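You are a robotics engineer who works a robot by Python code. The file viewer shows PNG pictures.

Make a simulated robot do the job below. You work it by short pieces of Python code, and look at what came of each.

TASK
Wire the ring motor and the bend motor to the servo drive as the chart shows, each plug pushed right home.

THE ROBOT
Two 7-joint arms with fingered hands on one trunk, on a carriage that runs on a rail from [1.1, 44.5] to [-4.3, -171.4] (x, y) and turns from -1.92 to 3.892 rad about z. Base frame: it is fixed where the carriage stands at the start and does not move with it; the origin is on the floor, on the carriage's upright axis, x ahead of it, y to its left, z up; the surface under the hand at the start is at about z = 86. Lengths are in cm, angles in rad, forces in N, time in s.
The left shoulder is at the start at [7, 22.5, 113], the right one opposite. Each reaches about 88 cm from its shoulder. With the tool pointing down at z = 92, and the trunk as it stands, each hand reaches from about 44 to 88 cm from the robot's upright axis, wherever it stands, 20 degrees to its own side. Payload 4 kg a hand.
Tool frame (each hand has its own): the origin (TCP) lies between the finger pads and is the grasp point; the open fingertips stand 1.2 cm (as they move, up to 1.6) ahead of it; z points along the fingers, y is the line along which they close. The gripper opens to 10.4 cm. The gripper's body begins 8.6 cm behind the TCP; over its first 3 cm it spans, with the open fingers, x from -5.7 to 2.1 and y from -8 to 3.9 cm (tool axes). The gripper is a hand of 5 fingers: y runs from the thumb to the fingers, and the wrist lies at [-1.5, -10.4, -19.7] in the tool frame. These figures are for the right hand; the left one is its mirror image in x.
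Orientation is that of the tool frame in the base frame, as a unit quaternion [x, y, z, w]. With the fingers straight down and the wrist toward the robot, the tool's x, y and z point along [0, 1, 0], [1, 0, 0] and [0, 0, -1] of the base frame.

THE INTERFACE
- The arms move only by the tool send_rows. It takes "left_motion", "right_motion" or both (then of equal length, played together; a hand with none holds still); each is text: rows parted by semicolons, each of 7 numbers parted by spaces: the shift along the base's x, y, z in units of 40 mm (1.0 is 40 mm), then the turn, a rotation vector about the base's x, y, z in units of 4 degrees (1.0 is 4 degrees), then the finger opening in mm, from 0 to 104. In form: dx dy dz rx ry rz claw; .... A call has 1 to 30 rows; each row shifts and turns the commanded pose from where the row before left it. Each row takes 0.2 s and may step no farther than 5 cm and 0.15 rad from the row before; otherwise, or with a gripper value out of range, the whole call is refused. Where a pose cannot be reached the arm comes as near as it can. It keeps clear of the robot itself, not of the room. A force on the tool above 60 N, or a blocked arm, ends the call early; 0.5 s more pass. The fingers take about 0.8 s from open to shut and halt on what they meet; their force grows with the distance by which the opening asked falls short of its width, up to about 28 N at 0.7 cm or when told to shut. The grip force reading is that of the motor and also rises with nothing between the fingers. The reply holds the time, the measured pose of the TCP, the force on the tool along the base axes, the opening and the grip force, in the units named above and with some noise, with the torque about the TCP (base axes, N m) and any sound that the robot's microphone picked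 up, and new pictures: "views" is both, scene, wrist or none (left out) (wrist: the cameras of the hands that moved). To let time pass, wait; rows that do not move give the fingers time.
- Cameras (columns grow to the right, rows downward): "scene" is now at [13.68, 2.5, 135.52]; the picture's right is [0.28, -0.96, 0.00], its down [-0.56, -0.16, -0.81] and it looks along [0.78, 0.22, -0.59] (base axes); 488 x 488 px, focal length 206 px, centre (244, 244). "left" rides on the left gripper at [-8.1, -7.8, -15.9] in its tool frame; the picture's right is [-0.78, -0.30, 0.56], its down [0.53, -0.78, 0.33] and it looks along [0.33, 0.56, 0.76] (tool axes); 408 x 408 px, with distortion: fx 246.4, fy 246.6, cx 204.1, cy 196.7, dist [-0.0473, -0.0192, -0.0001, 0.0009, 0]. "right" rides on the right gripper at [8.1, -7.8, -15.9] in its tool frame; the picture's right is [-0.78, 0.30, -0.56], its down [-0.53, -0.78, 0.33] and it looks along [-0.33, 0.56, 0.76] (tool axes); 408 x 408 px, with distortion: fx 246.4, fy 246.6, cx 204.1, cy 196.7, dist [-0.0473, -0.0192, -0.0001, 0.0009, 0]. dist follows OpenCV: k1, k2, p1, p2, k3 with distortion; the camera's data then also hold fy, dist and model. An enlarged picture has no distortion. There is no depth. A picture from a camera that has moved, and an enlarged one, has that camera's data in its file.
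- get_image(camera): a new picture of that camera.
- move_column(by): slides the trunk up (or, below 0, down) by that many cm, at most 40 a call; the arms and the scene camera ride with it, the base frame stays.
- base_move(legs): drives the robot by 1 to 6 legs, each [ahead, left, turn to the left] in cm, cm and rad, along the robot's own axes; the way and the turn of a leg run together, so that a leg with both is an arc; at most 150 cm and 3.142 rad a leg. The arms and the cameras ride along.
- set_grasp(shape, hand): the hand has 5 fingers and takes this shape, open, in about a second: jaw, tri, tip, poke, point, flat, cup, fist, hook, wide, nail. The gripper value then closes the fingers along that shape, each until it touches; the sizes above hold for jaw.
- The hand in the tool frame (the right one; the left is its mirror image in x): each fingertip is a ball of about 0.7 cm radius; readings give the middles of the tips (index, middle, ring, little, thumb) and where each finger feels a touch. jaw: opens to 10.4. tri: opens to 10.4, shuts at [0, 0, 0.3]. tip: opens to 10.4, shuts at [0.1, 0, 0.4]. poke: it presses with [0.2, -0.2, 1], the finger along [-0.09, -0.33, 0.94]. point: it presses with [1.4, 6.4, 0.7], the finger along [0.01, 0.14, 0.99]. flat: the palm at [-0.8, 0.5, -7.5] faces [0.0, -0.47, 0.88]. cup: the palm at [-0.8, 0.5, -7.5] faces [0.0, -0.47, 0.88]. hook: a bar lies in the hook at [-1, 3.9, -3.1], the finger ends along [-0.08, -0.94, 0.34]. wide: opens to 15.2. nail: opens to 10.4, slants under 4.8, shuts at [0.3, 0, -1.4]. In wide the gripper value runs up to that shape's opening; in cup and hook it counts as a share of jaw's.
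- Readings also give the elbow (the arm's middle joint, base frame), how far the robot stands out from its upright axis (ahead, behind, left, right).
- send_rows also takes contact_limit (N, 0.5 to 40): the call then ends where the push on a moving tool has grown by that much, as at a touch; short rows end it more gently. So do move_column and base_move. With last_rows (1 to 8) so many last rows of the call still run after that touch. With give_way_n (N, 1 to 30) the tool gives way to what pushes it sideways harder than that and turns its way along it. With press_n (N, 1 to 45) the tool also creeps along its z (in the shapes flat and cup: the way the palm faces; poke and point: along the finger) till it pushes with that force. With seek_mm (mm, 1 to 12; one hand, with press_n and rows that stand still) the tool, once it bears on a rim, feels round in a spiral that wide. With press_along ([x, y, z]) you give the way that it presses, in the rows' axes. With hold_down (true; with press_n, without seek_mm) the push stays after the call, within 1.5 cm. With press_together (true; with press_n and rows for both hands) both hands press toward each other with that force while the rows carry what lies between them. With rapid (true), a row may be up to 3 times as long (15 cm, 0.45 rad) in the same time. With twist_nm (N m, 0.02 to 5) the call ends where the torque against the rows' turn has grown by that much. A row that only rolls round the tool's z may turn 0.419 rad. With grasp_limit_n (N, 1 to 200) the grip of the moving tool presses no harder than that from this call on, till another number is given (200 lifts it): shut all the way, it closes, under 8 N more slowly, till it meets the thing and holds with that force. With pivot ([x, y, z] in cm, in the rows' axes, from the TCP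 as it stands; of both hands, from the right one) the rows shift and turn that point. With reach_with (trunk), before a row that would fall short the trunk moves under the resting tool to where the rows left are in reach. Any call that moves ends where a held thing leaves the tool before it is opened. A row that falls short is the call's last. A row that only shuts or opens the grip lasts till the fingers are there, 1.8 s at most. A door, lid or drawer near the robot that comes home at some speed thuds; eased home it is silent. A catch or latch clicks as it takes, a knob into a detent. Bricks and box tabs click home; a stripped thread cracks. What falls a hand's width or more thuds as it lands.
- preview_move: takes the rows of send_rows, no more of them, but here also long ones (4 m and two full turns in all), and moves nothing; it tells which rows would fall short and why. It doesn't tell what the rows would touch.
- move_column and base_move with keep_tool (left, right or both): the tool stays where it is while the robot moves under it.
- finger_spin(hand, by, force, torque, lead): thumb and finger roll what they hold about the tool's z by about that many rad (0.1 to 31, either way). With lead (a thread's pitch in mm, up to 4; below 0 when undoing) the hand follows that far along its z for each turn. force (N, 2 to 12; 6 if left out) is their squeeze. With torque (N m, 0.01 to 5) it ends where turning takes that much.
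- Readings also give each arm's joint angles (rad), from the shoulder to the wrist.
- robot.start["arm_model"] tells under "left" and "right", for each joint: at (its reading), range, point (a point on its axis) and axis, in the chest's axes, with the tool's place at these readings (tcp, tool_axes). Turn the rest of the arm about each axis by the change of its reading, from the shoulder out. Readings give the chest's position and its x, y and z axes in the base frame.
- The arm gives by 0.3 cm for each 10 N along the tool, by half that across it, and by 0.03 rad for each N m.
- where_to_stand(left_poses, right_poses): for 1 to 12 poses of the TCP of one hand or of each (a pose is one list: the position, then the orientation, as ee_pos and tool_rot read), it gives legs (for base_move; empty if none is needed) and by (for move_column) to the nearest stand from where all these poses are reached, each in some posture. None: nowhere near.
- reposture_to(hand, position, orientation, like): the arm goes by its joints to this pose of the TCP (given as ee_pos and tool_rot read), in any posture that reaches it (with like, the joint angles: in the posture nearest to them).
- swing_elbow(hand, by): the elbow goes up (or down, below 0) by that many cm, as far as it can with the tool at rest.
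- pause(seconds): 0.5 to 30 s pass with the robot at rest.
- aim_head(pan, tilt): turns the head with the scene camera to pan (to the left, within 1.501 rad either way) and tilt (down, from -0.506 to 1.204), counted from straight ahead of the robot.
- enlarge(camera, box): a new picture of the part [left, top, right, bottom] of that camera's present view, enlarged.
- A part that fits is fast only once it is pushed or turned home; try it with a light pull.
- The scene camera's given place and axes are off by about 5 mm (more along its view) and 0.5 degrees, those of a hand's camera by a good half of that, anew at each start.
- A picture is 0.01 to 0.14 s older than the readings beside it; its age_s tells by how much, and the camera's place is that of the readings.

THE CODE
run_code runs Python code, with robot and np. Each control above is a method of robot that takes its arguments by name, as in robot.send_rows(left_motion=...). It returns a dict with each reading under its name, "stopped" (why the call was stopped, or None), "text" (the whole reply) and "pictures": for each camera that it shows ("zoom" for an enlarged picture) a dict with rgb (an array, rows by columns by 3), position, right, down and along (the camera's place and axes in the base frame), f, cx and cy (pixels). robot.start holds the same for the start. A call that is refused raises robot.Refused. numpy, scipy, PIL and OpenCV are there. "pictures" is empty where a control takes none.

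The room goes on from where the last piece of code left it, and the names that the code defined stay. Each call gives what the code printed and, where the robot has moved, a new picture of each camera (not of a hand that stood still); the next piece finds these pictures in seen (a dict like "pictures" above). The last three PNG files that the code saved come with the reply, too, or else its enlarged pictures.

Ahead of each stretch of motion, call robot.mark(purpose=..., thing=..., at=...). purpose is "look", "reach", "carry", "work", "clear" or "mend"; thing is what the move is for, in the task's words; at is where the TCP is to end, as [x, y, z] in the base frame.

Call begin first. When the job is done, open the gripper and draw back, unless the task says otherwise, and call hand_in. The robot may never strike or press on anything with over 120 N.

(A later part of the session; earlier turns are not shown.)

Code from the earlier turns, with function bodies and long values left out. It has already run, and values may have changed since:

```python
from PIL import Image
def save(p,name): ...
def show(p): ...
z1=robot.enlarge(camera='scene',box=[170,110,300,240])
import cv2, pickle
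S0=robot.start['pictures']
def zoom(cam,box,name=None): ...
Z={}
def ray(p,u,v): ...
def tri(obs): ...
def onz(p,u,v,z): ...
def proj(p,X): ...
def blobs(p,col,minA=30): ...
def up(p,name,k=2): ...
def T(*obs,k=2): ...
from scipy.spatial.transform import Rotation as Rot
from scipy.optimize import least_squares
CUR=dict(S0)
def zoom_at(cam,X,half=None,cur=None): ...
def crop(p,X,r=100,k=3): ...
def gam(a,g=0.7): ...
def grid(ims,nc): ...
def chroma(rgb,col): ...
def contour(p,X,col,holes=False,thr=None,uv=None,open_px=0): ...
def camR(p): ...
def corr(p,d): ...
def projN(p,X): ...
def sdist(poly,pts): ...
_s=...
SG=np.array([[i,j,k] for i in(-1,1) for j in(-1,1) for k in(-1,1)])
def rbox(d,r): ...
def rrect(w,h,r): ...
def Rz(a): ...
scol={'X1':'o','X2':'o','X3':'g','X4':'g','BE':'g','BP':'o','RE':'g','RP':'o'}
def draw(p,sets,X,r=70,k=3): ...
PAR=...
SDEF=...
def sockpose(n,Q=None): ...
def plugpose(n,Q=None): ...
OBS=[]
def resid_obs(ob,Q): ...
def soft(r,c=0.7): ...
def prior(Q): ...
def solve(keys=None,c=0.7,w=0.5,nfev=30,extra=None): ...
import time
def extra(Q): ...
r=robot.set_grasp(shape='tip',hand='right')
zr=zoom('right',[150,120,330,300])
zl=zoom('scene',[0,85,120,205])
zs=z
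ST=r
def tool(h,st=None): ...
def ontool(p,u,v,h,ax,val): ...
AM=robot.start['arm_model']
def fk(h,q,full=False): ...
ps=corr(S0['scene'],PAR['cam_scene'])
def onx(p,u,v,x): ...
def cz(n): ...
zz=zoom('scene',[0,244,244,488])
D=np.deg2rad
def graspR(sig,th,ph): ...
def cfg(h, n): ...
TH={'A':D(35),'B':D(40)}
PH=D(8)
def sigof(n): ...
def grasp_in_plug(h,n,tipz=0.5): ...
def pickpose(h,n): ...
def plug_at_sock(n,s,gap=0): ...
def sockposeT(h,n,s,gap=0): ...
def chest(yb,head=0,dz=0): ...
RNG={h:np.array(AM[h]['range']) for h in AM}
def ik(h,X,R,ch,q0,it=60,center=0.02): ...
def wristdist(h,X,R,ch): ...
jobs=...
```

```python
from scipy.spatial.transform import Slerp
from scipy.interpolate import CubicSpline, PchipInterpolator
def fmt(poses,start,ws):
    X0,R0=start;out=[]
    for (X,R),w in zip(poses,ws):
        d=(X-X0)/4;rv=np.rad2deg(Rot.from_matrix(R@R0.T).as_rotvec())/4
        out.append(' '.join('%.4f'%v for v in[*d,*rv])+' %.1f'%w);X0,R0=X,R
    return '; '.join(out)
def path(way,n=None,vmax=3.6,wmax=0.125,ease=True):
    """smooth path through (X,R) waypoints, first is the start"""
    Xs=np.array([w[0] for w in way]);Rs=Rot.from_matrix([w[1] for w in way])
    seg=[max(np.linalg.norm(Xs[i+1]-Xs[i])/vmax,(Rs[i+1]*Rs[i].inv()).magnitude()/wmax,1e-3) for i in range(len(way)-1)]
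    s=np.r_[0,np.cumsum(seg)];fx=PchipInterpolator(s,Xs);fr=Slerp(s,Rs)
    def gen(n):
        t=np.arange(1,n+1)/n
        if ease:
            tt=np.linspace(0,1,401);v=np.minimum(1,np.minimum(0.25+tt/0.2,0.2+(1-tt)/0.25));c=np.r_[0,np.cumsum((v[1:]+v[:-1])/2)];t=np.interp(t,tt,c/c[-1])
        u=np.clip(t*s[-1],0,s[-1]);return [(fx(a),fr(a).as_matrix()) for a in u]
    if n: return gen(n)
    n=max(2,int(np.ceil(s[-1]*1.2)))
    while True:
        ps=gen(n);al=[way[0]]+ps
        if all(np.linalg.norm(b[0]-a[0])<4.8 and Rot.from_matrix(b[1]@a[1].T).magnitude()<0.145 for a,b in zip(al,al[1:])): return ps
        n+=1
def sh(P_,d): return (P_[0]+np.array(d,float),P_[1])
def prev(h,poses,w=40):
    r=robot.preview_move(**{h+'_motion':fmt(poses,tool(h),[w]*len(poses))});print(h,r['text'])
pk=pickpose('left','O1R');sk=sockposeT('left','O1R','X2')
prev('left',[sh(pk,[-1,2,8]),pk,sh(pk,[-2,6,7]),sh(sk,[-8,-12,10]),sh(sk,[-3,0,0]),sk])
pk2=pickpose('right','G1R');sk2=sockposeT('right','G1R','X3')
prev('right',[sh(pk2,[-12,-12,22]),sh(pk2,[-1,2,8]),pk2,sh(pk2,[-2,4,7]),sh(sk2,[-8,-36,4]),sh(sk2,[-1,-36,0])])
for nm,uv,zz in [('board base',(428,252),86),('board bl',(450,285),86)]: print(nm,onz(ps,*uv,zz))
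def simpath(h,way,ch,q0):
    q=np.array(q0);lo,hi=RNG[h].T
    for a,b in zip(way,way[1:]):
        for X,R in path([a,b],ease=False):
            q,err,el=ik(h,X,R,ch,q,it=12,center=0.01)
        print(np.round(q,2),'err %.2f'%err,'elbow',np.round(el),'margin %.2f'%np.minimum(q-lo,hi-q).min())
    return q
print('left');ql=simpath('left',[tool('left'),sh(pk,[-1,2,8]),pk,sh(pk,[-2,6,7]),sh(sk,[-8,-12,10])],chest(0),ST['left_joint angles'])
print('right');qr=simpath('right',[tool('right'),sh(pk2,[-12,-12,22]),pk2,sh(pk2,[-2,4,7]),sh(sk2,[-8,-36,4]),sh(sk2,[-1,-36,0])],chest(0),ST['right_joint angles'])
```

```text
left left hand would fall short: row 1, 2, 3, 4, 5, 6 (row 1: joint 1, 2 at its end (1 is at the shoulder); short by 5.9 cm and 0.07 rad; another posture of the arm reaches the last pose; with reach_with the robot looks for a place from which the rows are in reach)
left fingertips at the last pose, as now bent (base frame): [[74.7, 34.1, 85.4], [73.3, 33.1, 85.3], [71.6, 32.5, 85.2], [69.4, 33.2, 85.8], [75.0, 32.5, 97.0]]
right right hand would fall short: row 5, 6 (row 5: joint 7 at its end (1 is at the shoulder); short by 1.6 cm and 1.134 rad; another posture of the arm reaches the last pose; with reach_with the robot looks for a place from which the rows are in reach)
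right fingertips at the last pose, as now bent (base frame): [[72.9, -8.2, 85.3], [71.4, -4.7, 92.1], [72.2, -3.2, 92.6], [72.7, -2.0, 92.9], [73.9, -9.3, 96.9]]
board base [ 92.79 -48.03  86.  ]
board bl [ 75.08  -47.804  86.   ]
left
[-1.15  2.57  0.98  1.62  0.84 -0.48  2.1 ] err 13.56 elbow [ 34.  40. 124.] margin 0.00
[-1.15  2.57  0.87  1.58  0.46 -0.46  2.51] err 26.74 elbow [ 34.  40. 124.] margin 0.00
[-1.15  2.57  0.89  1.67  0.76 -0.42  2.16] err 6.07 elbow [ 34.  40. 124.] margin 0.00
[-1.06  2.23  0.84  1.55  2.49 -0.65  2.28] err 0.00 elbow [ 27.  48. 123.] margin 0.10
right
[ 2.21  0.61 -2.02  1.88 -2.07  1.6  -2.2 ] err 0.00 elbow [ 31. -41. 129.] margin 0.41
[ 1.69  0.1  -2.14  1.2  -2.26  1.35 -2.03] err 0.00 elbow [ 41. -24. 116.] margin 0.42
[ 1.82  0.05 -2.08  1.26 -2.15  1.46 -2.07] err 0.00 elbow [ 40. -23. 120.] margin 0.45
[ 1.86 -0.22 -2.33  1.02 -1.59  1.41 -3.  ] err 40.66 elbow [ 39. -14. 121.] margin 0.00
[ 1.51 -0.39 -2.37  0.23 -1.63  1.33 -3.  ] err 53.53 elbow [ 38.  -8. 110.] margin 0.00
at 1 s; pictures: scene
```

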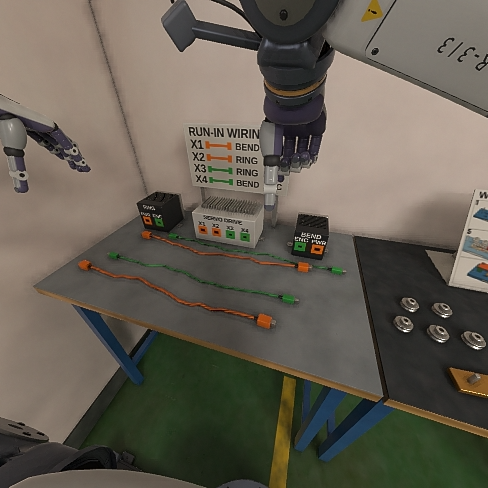

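```python
def swivel(h,q):
    _,_,pts,_=fk(h,q,True);s,e,w=pts[1],pts[3],pts[5];n=(w-s)/np.linalg.norm(w-s)
    d=np.array([0,0,-1.]);d-=n*(d@n);d/=np.linalg.norm(d);o=np.cross(n,d)*(1 if h=='left' else -1)
    v=e-s;return np.arctan2(v@o,v@d)   # 0 = elbow down, +pi/2 = outward
def iksw(h,X,R,ch,sw,q0):
    c,Rc=ch;Xl=Rc.T@(X-c);Rl=Rc.T@R
    def f(q):
        x,r=fk(h,q);return np.r_[(Xl-x)/30,Rot.from_matrix(Rl@r.T).as_rotvec(),0.3*((swivel(h,q)-sw+np.pi)%(2*np.pi)-np.pi)]
    s=least_squares(f,q0,max_nfev=40);q=s.x
    return q,np.linalg.norm(s.fun)
def wrap(a): return (a+np.pi)%(2*np.pi)-np.pi
def fams(h,X,R,ch,sw):
    sg=1 if h=='left' else -1
    q,e=iksw(h,X,R,ch,sw,np.array([1.0,0.3,sg*sw*0.8,1.0,0,0.7,0]))
    q=wrap(q);q2=q.copy();q2[4]+=np.pi;q2[5]*=-1;q2[6]+=np.pi;q2=wrap(q2)
    if q[5]<0:q,q2=q2,q
    return q,q2,e
np.set_printoptions(precision=2)
for h,n,s,c1,c2 in [('left','O1R','X2',chest(0),chest(35,.1)),('right','G1R','X3',chest(0),chest(35,.1)),('left','O1L','RP',chest(35,.1),chest(35,.1)),('right','G2L','X4',chest(35,.1),chest(35,.1))]:
    print(h,n,s,cfg(h,n))
    for sw in (0,0.5,1.0,1.5):
        a=fams(h,*pickpose(h,n),c1,sw);b=fams(h,*sockposeT(h,n,s),c2,sw)
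        print(' sw',sw,'pick',a[0],a[1][4:],'%.2f'%a[2],'| sock',b[0],b[1][4:],'%.2f'%b[2])
print(swivel('left',ST['left_joint angles']),swivel('right',ST['right_joint angles']))
```

```text
left O1R X2 A
 sw 0 pick [ 0.63 -0.15 -0.21  1.47 -2.94  1.18 -2.57] [ 0.2  -1.18  0.57] 0.00 | sock [ 0.89 -0.22 -0.17  1.05 -2.6   1.39 -0.74] [ 0.54 -1.39  2.4 ] 0.00
 sw 0.5 pick [ 0.75  0.15 -0.59  1.47 -2.73  1.08 -2.21] [ 0.41 -1.08  0.93] 0.00 | sock [ 0.99  0.   -0.6   1.05 -2.22  1.22 -0.54] [ 0.92 -1.22  2.6 ] 0.00
 sw 1.0 pick [ 1.    0.37 -1.03  1.47 -2.56  0.91 -1.85] [ 0.58 -0.91  1.29] 0.00 | sock [ 1.16  0.17 -1.06  1.05 -1.85  0.99 -0.42] [ 1.29 -0.99  2.73] 0.00
 sw 1.5 pick [ 1.34  0.46 -1.56  1.47 -2.47  0.71 -1.46] [ 0.67 -0.71  1.68] 0.00 | sock [ 1.4   0.23 -1.54  1.05 -1.43  0.73 -0.39] [ 1.71 -0.73  2.75] 0.00
right G1R X3 B
 sw 0 pick [ 0.76 -0.28 -0.28  1.2   2.33  1.39 -3.11] [-0.81 -1.39  0.03] 0.00 | sock [ 0.99 -0.34 -0.21  0.83  2.37  1.65  1.24] [-0.77 -1.65 -1.9 ] 0.00
 sw 0.5 pick [ 0.89 -0.04 -0.68  1.2   2.72  1.56 -2.87] [-0.42 -1.56  0.27] 0.00 | sock [ 1.08 -0.16 -0.65  0.83  2.85  1.76  1.42] [-0.29 -1.76 -1.72] 0.00
 sw 1.0 pick [ 1.1   0.13 -1.11  1.2   3.13  1.62 -2.59] [-0.01 -1.62  0.55] 0.00 | sock [ 1.23 -0.04 -1.1   0.83 -2.94  1.76  1.63] [ 0.2  -1.76 -1.51] 0.00
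 sw 1.5 pick [ 1.37  0.19 -1.58  1.2  -2.73  1.57 -2.31] [ 0.41 -1.57  0.83] 0.00 | sock [ 1.41  0.01 -1.56  0.83 -2.45  1.68  1.82] [ 0.69 -1.68 -1.32] 0.00
left O1L RP B
 sw 0 pick [ 0.72 -0.13 -0.15  1.34  2.58  1.23  2.86] [-0.56 -1.23 -0.29] 0.00 | sock [ 0.93 -0.18 -0.13  0.99  2.5   1.46  0.9 ] [-0.64 -1.46 -2.24] 0.00
 sw 0.5 pick [ 0.83  0.15 -0.55  1.34  2.89  1.36 -3.12] [-0.25 -1.36  0.02] 0.00 | sock [ 1.01  0.03 -0.57  0.99  2.93  1.56  1.12] [-0.21 -1.56 -2.02] 0.00
 sw 1.0 pick [ 1.04  0.36 -1.01  1.34 -3.07  1.38 -2.8 ] [ 0.07 -1.38  0.34] 0.00 | sock [ 1.18  0.19 -1.04  0.99 -2.92  1.56  1.37] [ 0.22 -1.56 -1.77] 0.00
 sw 1.5 pick [ 1.35  0.45 -1.54  1.34 -2.75  1.31 -2.49] [ 0.39 -1.31  0.66] 0.00 | sock [ 1.4   0.26 -1.53  0.99 -2.49  1.46  1.59] [ 0.65 -1.46 -1.55] 0.00
right G2L X4 A
 sw 0 pick [ 0.56 -0.49 -0.65  1.31  2.77  1.15 -1.96] [-0.37 -1.15  1.18] 0.00 | sock [ 0.72  0.15  0.17  1.39 -2.47  1.65 -0.84] [ 0.67 -1.65  2.3 ] 0.00
 sw 0.5 pick [ 0.79 -0.29 -0.97  1.31  3.04  1.23 -1.63] [-0.1  -1.23  1.51] 0.00 | sock [ 0.73  0.46 -0.23  1.39 -2.1   1.4  -0.62] [ 1.04 -1.4   2.52] 0.00
 sw 1.0 pick [ 1.06 -0.17 -1.31  1.31 -2.96  1.21 -1.3 ] [ 0.18 -1.21  1.84] 0.00 | sock [ 0.9   0.74 -0.72  1.39 -1.76  1.1  -0.5 ] [ 1.38 -1.1   2.64] 0.00
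 sw 1.5 pick [ 1.36 -0.14 -1.67  1.31 -2.7   1.12 -0.97] [ 0.44 -1.12  2.17] 0.00 | sock [ 1.29  0.89 -1.4   1.39 -1.39  0.77 -0.5 ] [ 1.76 -0.77  2.64] 0.00
1.1364156512876529 1.7422983173717497
at 1 s; pictures: none, as the robot has not moved
```

```python
def jpath(h,q0,q1,ch,n=8):
    c,Rc=ch;X0=c+Rc@fk(h,q0)[0];X1=c+Rc@fk(h,q1)[0]
    for t in np.linspace(0,1,n+1):
        q=np.array(q0)*(1-t)+np.array(q1)*t;X,R,pts,_=fk(h,q,True);X=c+Rc@X
        u=np.clip((X-X0)@(X1-X0)/((X1-X0)@(X1-X0)),0,1)
        print('%.2f'%t,'tcp',np.round(X),'off %.0f'%np.linalg.norm(X-X0-u*(X1-X0)),'wrist',np.round(c+Rc@pts[5]),'elbow',np.round(c+Rc@pts[3]))
preL=sh(pk,[-2,2,9])
qL=fams('left',*preL,chest(0),1.25)[1];print(qL);jpath('left',ST['left_joint angles'],qL,chest(0))
for d in ([-2,2,9],[-6,-8,18]):
    preR=sh(pk2,d)
    qR=fams('right',*preR,chest(0),1.25)[1];print(qR);jpath('right',ST['right_joint angles'],qR,chest(0))
```

```text
[ 1.27  0.52 -1.22  1.64  0.77 -0.98  1.45]
0.00 tcp [ 41.  47. 124.] off 0 wrist [ 30.  49. 143.] elbow [  8.  55. 122.]
0.12 tcp [ 44.  51. 117.] off 8 wrist [ 33.  54. 137.] elbow [  8.  56. 116.]
0.25 tcp [ 48.  51. 111.] off 14 wrist [ 36.  55. 129.] elbow [ 10.  56. 111.]
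0.38 tcp [ 53.  48. 105.] off 18 wrist [ 41.  54. 123.] elbow [ 13.  55. 107.]
0.50 tcp [ 59.  42. 100.] off 20 wrist [ 46.  49. 117.] elbow [ 18.  53. 103.]
0.62 tcp [63. 33. 97.] off 19 wrist [ 51.  41. 114.] elbow [ 23.  51. 101.]
0.75 tcp [67. 23. 96.] off 14 wrist [ 54.  32. 112.] elbow [ 28.  47. 101.]
0.88 tcp [68. 12. 96.] off 8 wrist [ 55.  22. 111.] elbow [ 32.  43. 102.]
1.00 tcp [67.  1. 97.] off 0 wrist [ 54.  12. 111.] elbow [ 36.  38. 105.]
[ 1.36  0.17 -1.29  1.31  0.28 -1.78  0.63]
0.00 tcp [ 45.   6. 124.] off 0 wrist [ 34.   5. 144.] elbow [ 35. -25. 132.]
0.12 tcp [ 42.  17. 123.] off 11 wrist [ 38.   4. 141.] elbow [ 37. -25. 129.]
0.25 tcp [ 41.  24. 128.] off 19 wrist [ 42.   4. 138.] elbow [ 38. -25. 126.]
0.38 tcp [ 45.  26. 136.] off 23 wrist [ 46.   4. 135.] elbow [ 40. -26. 123.]
0.50 tcp [ 55.  22. 140.] off 25 wrist [ 49.   3. 131.] elbow [ 40. -26. 120.]
0.62 tcp [ 67.  15. 137.] off 27 wrist [ 52.   3. 126.] elbow [ 41. -26. 116.]
0.75 tcp [ 76.   5. 126.] off 25 wrist [ 54.   2. 122.] elbow [ 41. -26. 113.]
0.88 tcp [ 76.  -3. 110.] off 15 wrist [ 56.   1. 117.] elbow [ 41. -26. 110.]
1.00 tcp [ 69. -10.  97.] off 0 wrist [ 57.   1. 111.] elbow [ 40. -26. 106.]
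[ 1.45  0.46 -1.18  1.64  0.41 -1.91  0.51]
0.00 tcp [ 45.   6. 124.] off 0 wrist [ 34.   5. 144.] elbow [ 35. -25. 132.]
0.12 tcp [ 41.  16. 124.] off 10 wrist [ 38.   3. 142.] elbow [ 37. -27. 129.]
0.25 tcp [ 39.  22. 130.] off 18 wrist [ 41.   1. 139.] elbow [ 38. -28. 127.]
0.38 tcp [ 42.  22. 140.] off 23 wrist [ 43.  -0. 137.] elbow [ 39. -29. 124.]
0.50 tcp [ 51.  16. 146.] off 25 wrist [ 46.  -2. 134.] elbow [ 39. -31. 121.]
0.62 tcp [ 63.   7. 144.] off 27 wrist [ 48.  -4. 131.] elbow [ 39. -32. 118.]
0.75 tcp [ 72.  -4. 133.] off 25 wrist [ 50.  -6. 128.] elbow [ 39. -33. 115.]
0.88 tcp [ 72. -13. 118.] off 15 wrist [ 52.  -7. 124.] elbow [ 39. -35. 112.]
1.00 tcp [ 65. -20. 106.] off 0 wrist [ 53.  -9. 120.] elbow [ 38. -36. 110.]
at 1 s; pictures: none, as the robot has not moved
```

```python
def brief(r,hs=('left','right')):
    global ST;ST=r
    print('t',r['clock'],'stopped:',r['stopped'],'| robot',r['robot x, y, heading'],'chest',r['chest position'],'out',r['stands out'])
    for h in hs:
        print(' ',h,'pos',r[h+'_ee_pos'],'F',r[h+'_ft_force'],'T',r[h+'_torque'],'w',r[h+'_width'],'grip',r[h+'_grip_force'],'q',r[h+'_joint angles'],'elbow',r[h+'_elbow'])
        print('    tips',r[h+'_fingertips'][0],r[h+'_fingertips'][4])
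    known=set(robot.start.keys())
    for k in r:
        if k not in known: print('  *',k,r[k])
    for l in r['text'].split('\n'):
        if l.split(':')[0] not in r: print('  >',l)
robot.mark(purpose='reach',thing='right plug of the far orange cable',at=list(map(float,pk[0])))
r=robot.set_grasp(shape='tip',hand='left')
r=robot.reposture_to(hand='left',position=list(map(float,preL[0])),orientation=list(map(float,Rot.from_matrix(preL[1]).as_quat())),like=list(map(float,qL)))
brief(r)
```

```text
t 5.3 stopped: None | robot [0.29, -0.6, 0.002] chest [0.11, 0.01, 112.93] out [74.3, 22.8, 66.8, 193.7]
  left pos [67.56, 0.7, 96.86] F [-0.4, -0.8, -0.5] T [0.01, -0.01, -0.01] w 10.38 grip 0.0 q [1.236, 0.51, -1.171, 1.628, 0.759, -0.995, 1.422] elbow [36.0, 37.26, 103.71]
    tips [0.11, 5.74, 0.15] [0.06, -5.98, 0.18]
  right pos [44.72, 6.3, 123.95] F [-0.4, 0.3, 1.0] T [-0.02, -0.01, -0.01] w 10.41 grip 0.0 q [2.15, 0.133, -1.25, 1.583, -1.637, 1.883, -1.712] elbow [34.82, -25.3, 132.12]
    tips [-0.03, 5.8, 0.19] [0.02, -5.95, 0.23]
at 5 s; pictures: scene, left
```

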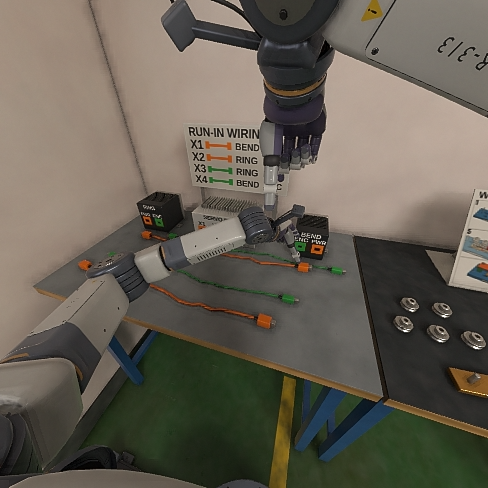

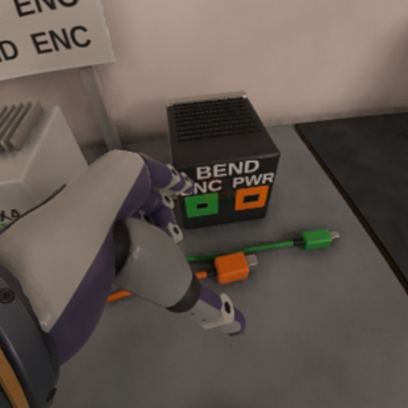

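```python
def obs_keys(ob):
    kind,n,cam,p,data=ob;ks=['cam_'+cam]
    if 'id' in p: ks.append('e_%d'%p['id'])
    if kind=='sock': ks+=[SDEF[n][0],'sq','h'+scol[n]]
    elif kind=='plug': ks+=[n,'tz','d'+n[0].lower(),'r']
    return ks
def solve(keys=None,c=0.7,w=0.5,it=6,obs=None):
    obs=OBS if obs is None else obs
    keys=keys or list(PAR);idx=dict(zip(keys,np.cumsum([0]+[len(PAR[k]) for k in keys])));N=sum(len(PAR[k]) for k in keys)
    def blk(f,ks):
        r0=f(PAR);J=np.zeros((len(r0),N))
        for k in ks:
            if k not in idx: continue
            for i in range(len(PAR[k])):
                Q=dict(PAR);v=PAR[k].copy();v[i]+=1e-4;Q[k]=v;J[:,idx[k]+i]=(f(Q)-r0)/1e-4
        return r0,J
    for t in range(it):
        H=np.zeros((N,N));g=np.zeros(N);cc=c*max(1,2**(it-3-t))
        for ob in obs:
            r0,J=blk(lambda Q:resid_obs(ob,Q),obs_keys(ob));sc=max(1,ob[3].get('sc',1));W=(w/sc)**2/(1+(r0/(cc*sc))**2)
            H+=J.T@(J*W[:,None]);g+=J.T@(W*r0)
        r0,J=blk(lambda Q:np.r_[prior(Q),extra(Q)],keys);H+=J.T@J;g+=J.T@r0
        d=-np.linalg.solve(H+1e-6*np.eye(N),g)
        for k in keys: PAR[k]=PAR[k]+d[idx[k]:idx[k]+len(PAR[k])]
    sd=np.sqrt(np.diag(np.linalg.inv(H+1e-6*np.eye(N))))
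    return {k:sd[idx[k]:idx[k]+len(PAR[k])] for k in keys}
NID=[0]
def fresh(cam):
    CUR[cam]=robot.get_image(camera=cam)['pictures'][cam];return CUR[cam]
def cc(p): 
    return corr(p,PAR['cam_'+p['cam']])
def observe(cam,socks=(),plugs=(),inner=True):
    p0=fresh(cam);NID[0]+=1;i=NID[0];PAR['e_%d'%i]=np.zeros(6);new=[];ims=[]
    for n in list(socks)+list(plugs):
        X=sockpose(n)[0] if n in SDEF else plugpose(n)[0]
        dist=np.linalg.norm(X-p0['position']);half=int(max(41 if cam=='scene' else 34,p0['f']*3.6/dist))
        p=zoom_at(cam,X,half);p['id']=i;q=cc(p)
        if n in SDEF:
            uv=proj(q,X+[0,0,-1.2]);o,h=contour(p,X,scol[n],True,uv=uv);ob=('sock',n,cam,p,(o,h if inner else None));sets=[(o,(255,255,0),0),(h,(0,255,255),0),(projN(q,X+rrect(*PAR['sq'],.15)@sockpose(n)[1].T),(255,0,255),1)]
        else:
            o=contour(p,X,n[0].lower(),uv=proj(q,X));ob=('plug',n,cam,p,o);sets=[(o,(255,255,0),0),(projN(q,X+rbox(PAR['d'+n[0].lower()],.28)@plugpose(n)[1].T),(255,0,255),1)]
        p['sc']=p['f']/dist/25
        new.append(ob);r_=int(p['f']*3.2/dist);ims.append(cv2.resize(draw(p,sets,X,r_,2),(400,400)))
    return new,ims
def report(sd,ks):
    for k in ks: print(k,np.round(PAR[k],3).tolist(),'+-',np.round(sd[k],3).tolist())
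def addid(ob,i): ob[3]['id']=i
for j,cam in enumerate(['scene','left','right']):
    NID[0]+=1;PAR['e_%d'%NID[0]]=np.zeros(6)
    for ob in OBS:
        if ob[2]==cam: ob[3]['id']=NID[0];ob[3]['cam']=cam
new,ims=observe('left',['BE','BP'],['O1R','G1R'])
Image.fromarray(grid(ims,4)).save('a.png')
for ob in new: print(ob[3]['position'],ob[3]['along'],ob[3]['sc'])
OBS+=new;t=time.time();sd=solve()
report(sd,['cam_scene','cam_left','cam_right','tz','drive','bend','O1R','G1R','do','dg','sq']);print(time.time()-t,[round(float(np.median(np.abs(resid_obs(o,PAR)))),2) for o in OBS])
```

```text
[ 57.46   2.2  113.38] [ 0.66 -0.09 -0.74] 2.0251316280833045
[ 57.46   2.2  113.38] [ 0.66 -0.09 -0.74] 1.9497476194660794
[ 57.46   2.2  113.38] [ 0.66 -0.09 -0.74] 1.9984933315452307
[ 57.46   2.2  113.38] [ 0.66 -0.09 -0.74] 1.685884457321583
cam_scene [-0.123, -0.041, -0.729, -0.002, -0.005, 0.007] +- [0.148, 0.157, 0.187, 0.002, 0.002, 0.001]
cam_left [0.052, -0.002, 0.12, 0.002, -0.001, 0.003] +- [0.137, 0.141, 0.17, 0.002, 0.002, 0.001]
cam_right [-0.046, 0.045, 0.318, -0.002, 0.001, -0.002] +- [0.135, 0.163, 0.166, 0.002, 0.002, 0.002]
tz [86.025] +- [0.152]
drive [76.848, 29.823, -0.026, 91.009, 6.0] +- [0.191, 0.139, 0.002, 0.148, 0.008]
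bend [75.97, -3.102, -0.027, 91.015, 5.997] +- [0.188, 0.134, 0.003, 0.148, 0.009]
O1R [69.511, -2.128, -1.538] +- [0.187, 0.133, 0.01]
G1R [71.137, -13.224, -1.627] +- [0.191, 0.141, 0.01]
do [3.364, 2.402, 2.368] +- [0.02, 0.022, 0.035]
dg [3.333, 1.765, 1.752] +- [0.023, 0.024, 0.033]
sq [3.765, 3.746] +- [0.01, 0.013]
3.4026644229888916 [0.18, 0.19, 0.27, 0.2, 0.17, 0.28, 0.23, 0.23, 0.31, 0.3, 0.27, 0.24, 0.79, 0.6, 1.07, 0.65, 0.65, 0.62, 0.25, 0.37, 0.16, 0.26, 0.29, 0.15, 0.24, 0.23, 0.28, 0.22, 0.2, 0.17, 0.21, 0.41, 0.25, 0.88, 0.77, 0.31, 0.31]
at 5 s; pictures: a.png
```

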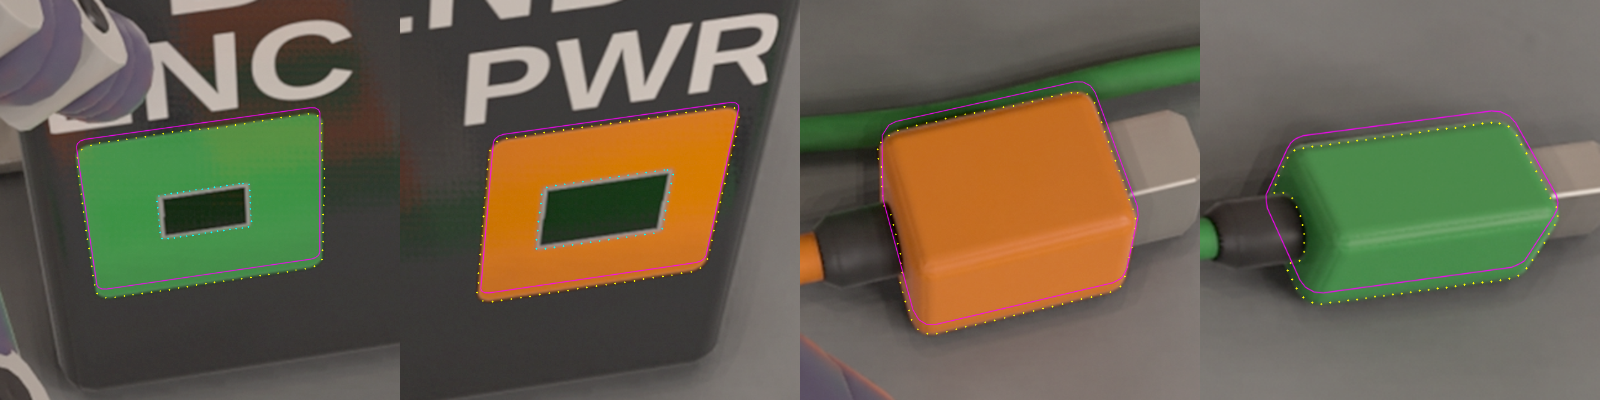

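```python
WID={'left':104.,'right':104.}
def go(h,way,w=None,views='none',n=None,vmax=3.6,wmax=0.125,wfrac=1.0,hold=0,**kw):
    st=tool(h);ps_=path([st]+list(way),n=n,vmax=vmax,wmax=wmax);ps_+= [ps_[-1]]*hold
    w0=WID[h];w=w0 if w is None else w
    ws=[w0+(w-w0)*min(1,(i+1)/(len(ps_)*wfrac)) for i in range(len(ps_))]
    assert len(ps_)<=30,len(ps_)
    r=robot.send_rows(**{h+'_motion':fmt(ps_,st,ws)},views=views,**kw);WID[h]=w
    brief(r,[h]);X,R=tool(h)
    print('  rows',len(ps_),'err',X-way[-1][0],np.round(Rot.from_matrix(R@way[-1][1].T).as_rotvec(),3).tolist())
    return r
pk=pickpose('left','O1R')
r=go('left',[sh(pk,[0,0.3,3.2])],w=40,n=6,wfrac=0.8)
print(r['left_fingertips'])
fresh('left');z=zoom('left',[110,130,290,310]);up(z,'a.png')
fresh('scene');z=zoom_at('scene',pk[0]+[0,0,5],45);up(z,'b.png')
fresh('right');z=zoom_at('right',pk[0]+[0,2,5],55);up(z,'c.png')
```

```text
t 6.9 stopped: None | robot [0.29, -0.6, 0.002] chest [0.12, 0.03, 112.93] out [73.8, 22.8, 66.8, 193.7]
  left pos [69.4, -1.18, 90.83] F [0.2, 0.1, -0.5] T [0.01, 0.05, -0.02] w 3.4 grip 0.1 q [1.155, 0.431, -1.197, 1.497, 0.672, -0.895, 1.405] elbow [36.17, 34.9, 100.73]
    tips [0.01, 2.54, 0.39] [0.1, -2.46, 0.3]
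  * left joints allow a turn about the tool's z of [0.524, -1.92]
  rows 6 err [-0.02 -0.08 -0.08] [0.007, 0.0, 0.003]
[[0.01, 2.54, 0.39], [0.93, -0.44, -4.76], [2.53, -0.72, -5.57], [3.6, -0.77, -6.24], [0.1, -2.46, 0.3]]
at 7 s; pictures: scene, left, a.png, b.png, c.png
```

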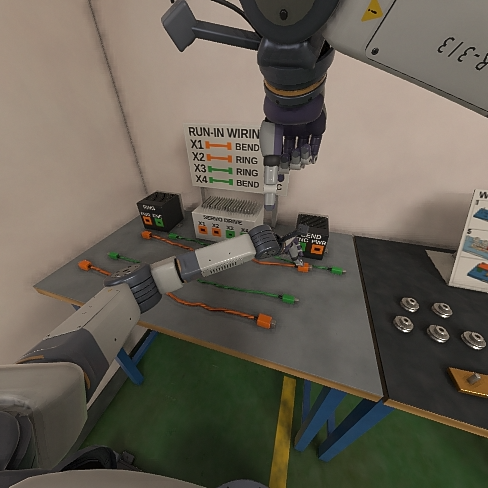

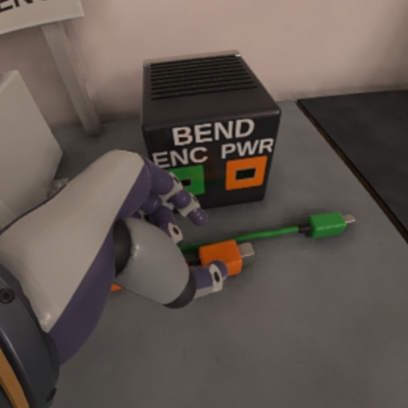

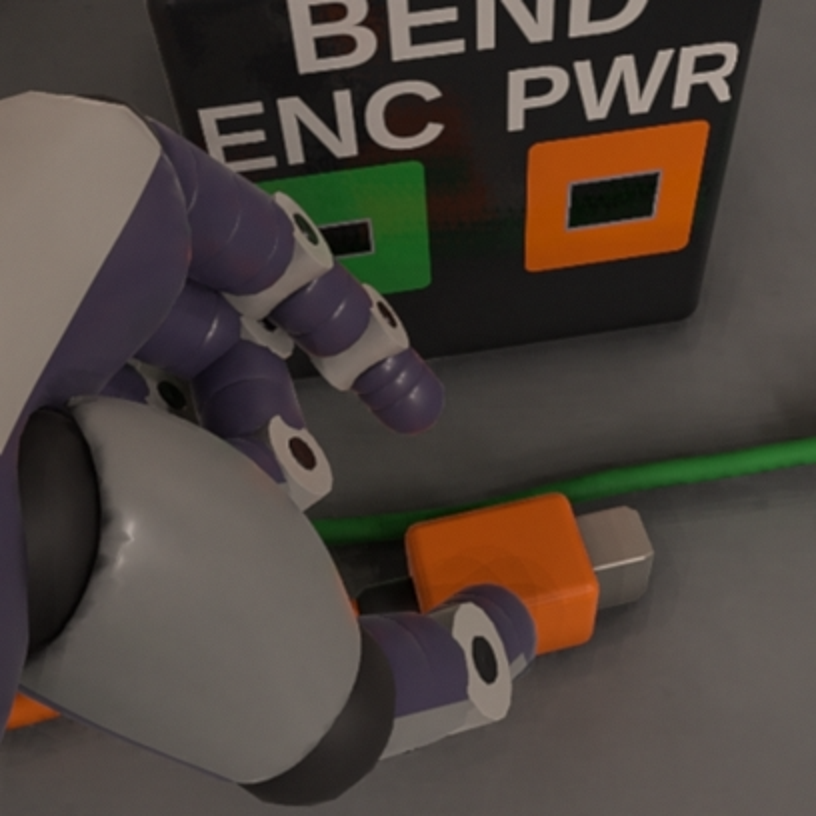

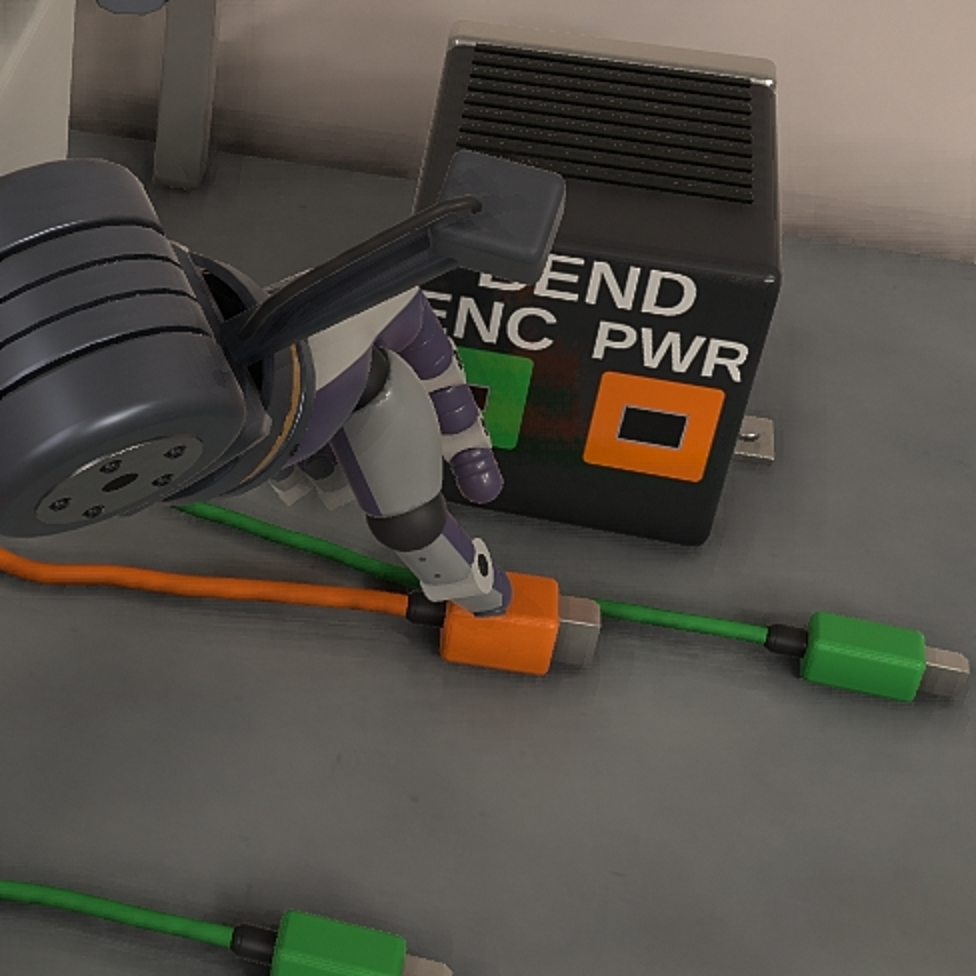

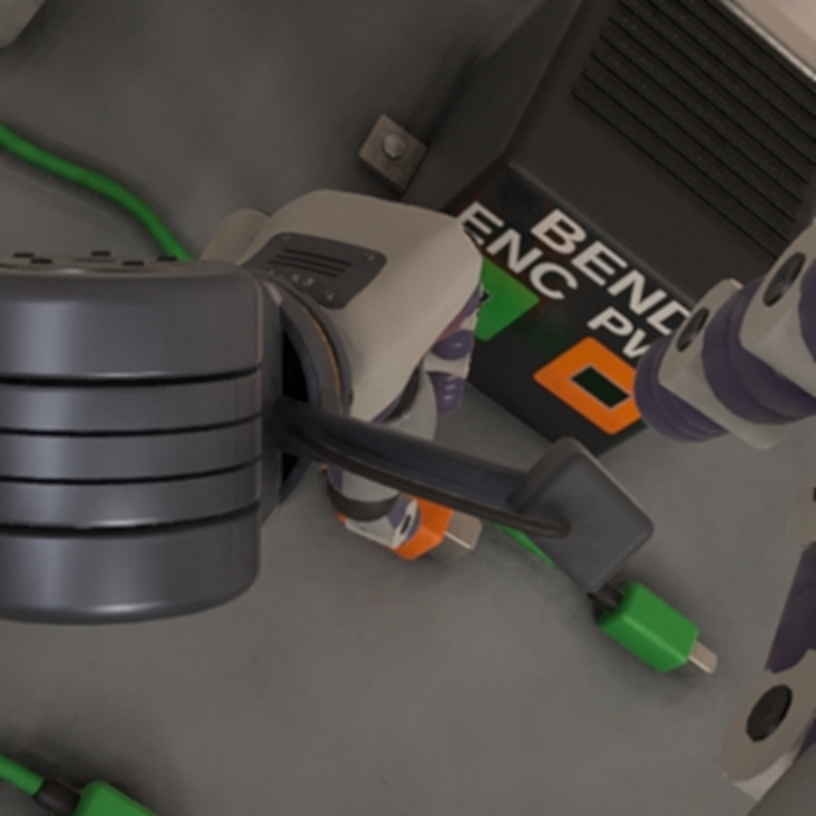

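```python
g=robot.get_image(camera='left');print({k:v for k,v in g.items() if k!='pictures'})
new,ims=observe('left',['BP'],['G1R','O1R'])
OBS+=new[:2];sd=solve()
report(sd,['cam_left','tz','bend','O1R','G1R'])
X,R=tool('left');tips=np.array(ST['left_fingertips'])
def sphere(c,r): return c+r*np.concatenate([s*_s for s in SG])
for cam in('scene','right','left'):
    p=zoom_at(cam,X,45);q=cc(p)
    sets=[(projN(q,sphere(X+R@tips[i],0.72)),(0,255,255),1) for i in(0,4)]+[(projN(q,plugpose('O1R')[0]+rbox(PAR['do'],.28)@plugpose('O1R')[1].T),(255,0,255),1)]
    ims.append(cv2.resize(draw(p,sets,X,100 if cam!='left' else 200,2),(400,400)))
Image.fromarray(grid(ims,3)).save('a.png')
pk=pickpose('left','O1R');print('tips at pick',[pk[0]+pk[1]@tips[i] for i in (0,4)],plugpose('O1R')[0])
```

```text
{'stopped': None, 'text': 'taken', 'taken': ''}
cam_left [0.043, -0.012, 0.136, 0.002, -0.0, 0.004] +- [0.133, 0.139, 0.169, 0.002, 0.002, 0.001]
tz [85.989] +- [0.148]
bend [75.871, -3.092, -0.029, 90.974, 5.995] +- [0.184, 0.129, 0.003, 0.144, 0.009]
O1R [69.419, -2.113, -1.539] +- [0.183, 0.129, 0.01]
G1R [71.023, -13.203, -1.628] +- [0.186, 0.135, 0.008]
tips at pick [array([71.89, -1.31, 87.64]), array([66.94, -1.74, 87.1 ])] [69.42 -2.11 87.17]
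at 7 s; pictures: a.png
```

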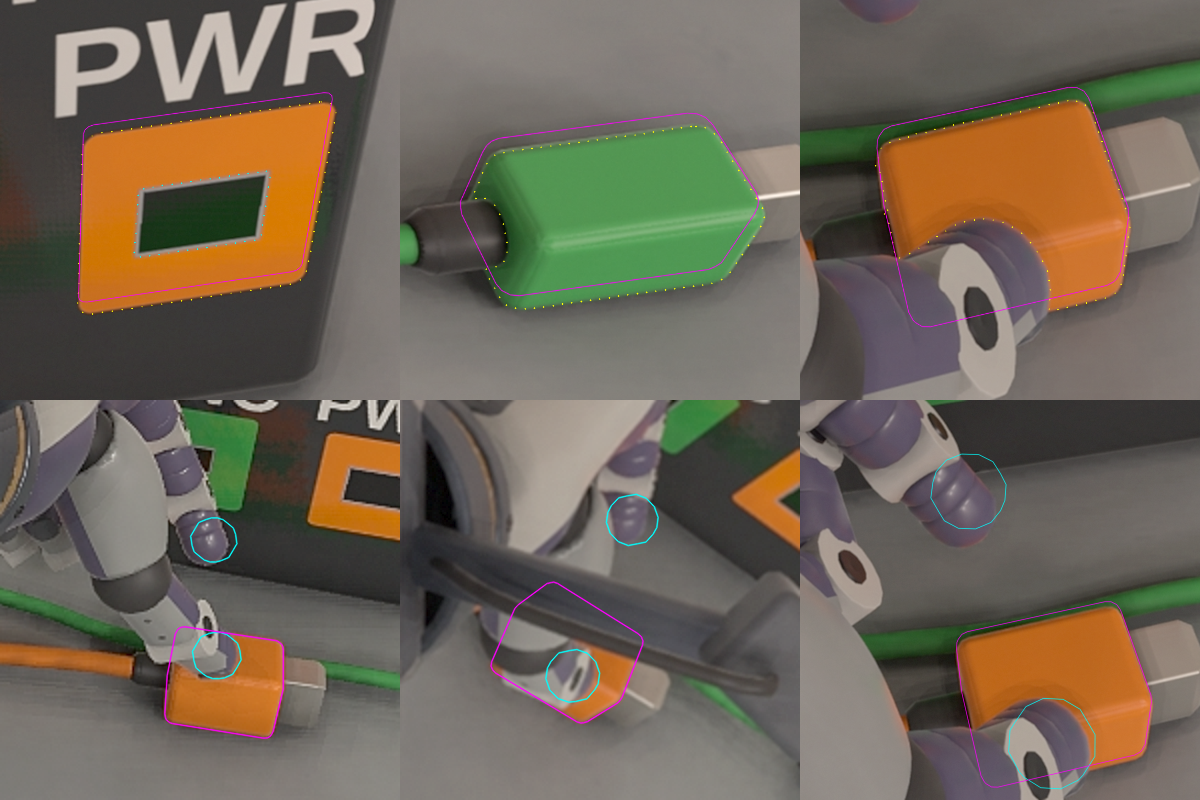

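```python
np.set_printoptions(precision=4)
for k in PAR:
    if k.startswith('e_'): print(k,PAR[k])
X,R=tool('left')
for i in range(3):
    p=fresh('left');print(R.T@(p['position']-X),R.T@p['along'],R.T@p['right'],p['age_s'])
X0,R0=tool('left',robot.start);p=S0['left'];print(R0.T@(p['position']-X0),R0.T@p['along'],R0.T@p['right'])
Xf,Rf=fk('left',ST['left_joint angles']);print(Xf+ST['chest position']-X,Rot.from_matrix(Rf@R.T).as_rotvec())
print([round(float(np.median(np.abs(resid_obs(o,PAR)))),2) for o in OBS[-6:]])
new,ims=observe('left',['BP'],['G1R','O1R'])
Image.fromarray(grid(ims,3)).save('a.png')
np.set_printoptions(precision=2)
```

```text
e_1 [-0.0019  0.0002 -0.0033 -0.0001 -0.0001  0.0002]
e_2 [-0.006   0.0095 -0.0014 -0.0002 -0.0002  0.0009]
e_3 [-0.0024  0.0016  0.0055 -0.0003  0.     -0.0001]
e_4 [ 0.0124  0.0424 -0.0225 -0.001   0.0005 -0.0001]
e_5 [-0.005  -0.0523  0.0263  0.0013 -0.0004 -0.0004]
[ -7.8564  -7.9895 -16.0307] [0.3321 0.5527 0.7643] [-0.7778 -0.2979  0.5534] 0.041
[ -7.8564  -7.9895 -16.0307] [0.3321 0.5527 0.7643] [-0.7778 -0.2979  0.5534] 0.041
[ -7.8564  -7.9895 -16.0307] [0.3321 0.5527 0.7643] [-0.7778 -0.2979  0.5534] 0.041
[ -8.1226  -7.9871 -15.9   ] [0.3361 0.5557 0.7604] [-0.7771 -0.2924  0.5572]
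[ 0.0774  0.1194 -0.0225] [-0.0019  0.0008 -0.0006]
[0.86, 0.58, 0.33, 0.32, 1.37, 0.3]
at 7 s; pictures: a.png
```

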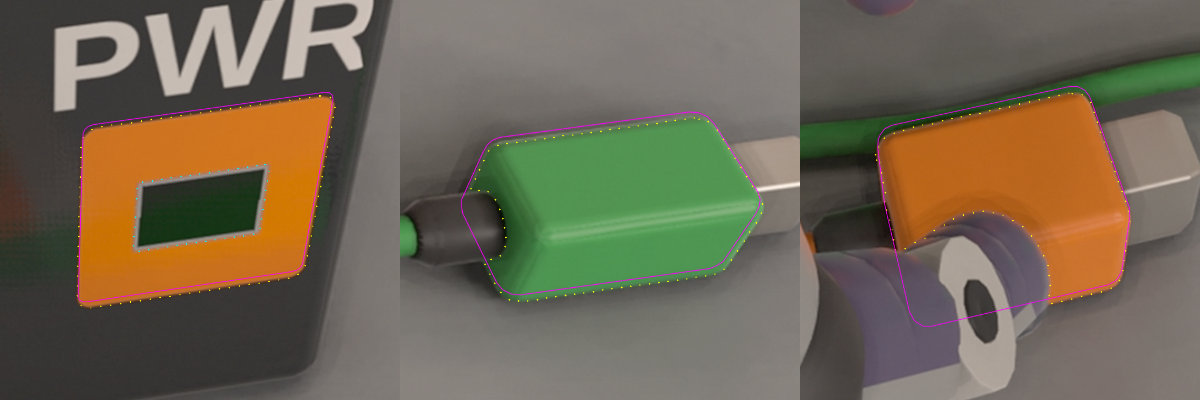

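```python
MOUNT={}
for h in('left','right'):
    X0,R0=tool(h,robot.start);p=S0[h];U,_,Vt=np.linalg.svd(camR(p));MOUNT[h]=(R0.T@(p['position']-X0),R0.T@U@Vt)
def toolcam(p,h):
    U,_,Vt=np.linalg.svd(camR(p));R=U@Vt@MOUNT[h][1].T
    return p['position']-R@MOUNT[h][0],R
def tool(h,st=None):
    if st is None: return toolcam(fresh(h),h)
    return np.array(st[h+'_ee_pos'],float),Rot.from_quat(st[h+'_tool_rot']).as_matrix()
def prior(Q):
    r=[Q['cam_scene']/[.4,.4,.6,.007,.007,.007]]+[Q['cam_'+c]/[.22,.22,.3,.004,.004,.004] for c in('left','right')]
    r+=[Q[k]/[.07,.07,.07,.002,.002,.002] for k in Q if k.startswith('e_')]
    return np.concatenate(r)
OBS[-2:]=new[:2];sd=solve();report(sd,['tz','O1R'])
pk=pickpose('left','O1R');print(tool('left')[0],pk[0])
r=go('left',[sh(pk,[0,0,0.05])],w=44,n=4,wfrac=0.25,contact_limit=6)
if r['stopped'] is None:
    r=robot.send_rows(left_motion='0 0 0 0 0 0 0');WID['left']=0;brief(r,['left'])
fresh('left');z=zoom('left',[140,150,270,280]);up(z,'a.png')
fresh('scene');z=zoom_at('scene',pk[0]+[0,0,2],41);up(z,'b.png')
```

```text
tz [86.015] +- [0.158]
O1R [69.426, -2.101, -1.539] +- [0.19, 0.142, 0.01]
[69.32 -0.99 90.77] [69.33 -1.37 87.7 ]
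t 8.5 stopped: None | robot [0.29, -0.6, 0.002] chest [-0.06, -0.06, 112.91] out [73.9, 22.8, 66.8, 193.7]
  left pos [69.11, -1.54, 87.77] F [0.3, -0.6, -0.3] T [0.01, 0.0, 0.0] w 4.15 grip 0.1 q [1.115, 0.421, -1.225, 1.471, 0.621, -0.836, 1.436] elbow [36.05, 34.59, 99.49]
    tips [0.05, 2.91, 0.38] [0.01, -2.88, 0.29]
  * left joints allow a turn about the tool's z of [0.524, -1.92]
  rows 4 err [ 0.03 -0.04  0.08] [-0.003, -0.003, 0.0]
t 10.3 stopped: None | robot [0.29, -0.6, 0.002] chest [-0.05, -0.07, 112.91] out [73.2, 22.8, 66.8, 193.7]
  left pos [69.1, -1.57, 87.75] F [1.1, -0.2, -1.2] T [0.04, -0.04, 0.0] w 1.85 grip 28.0 q [1.115, 0.421, -1.225, 1.471, 0.621, -0.838, 1.436] elbow [36.05, 34.59, 99.49]
    tips [0.1, 1.65, 0.38] [0.02, -1.58, 0.3]
  * left_mean force [0.2, -0.03, 0.09]
  * left_touch [[-0.03, 1.42, 0.41], None, None, None, [-0.05, -1.05, 0.32]]
  * right_mean force [0.08, 0.13, -0.04]
  * left joints allow a turn about the tool's z of [0.524, -1.92]
at 10 s; pictures: scene, left, a.png, b.png
```

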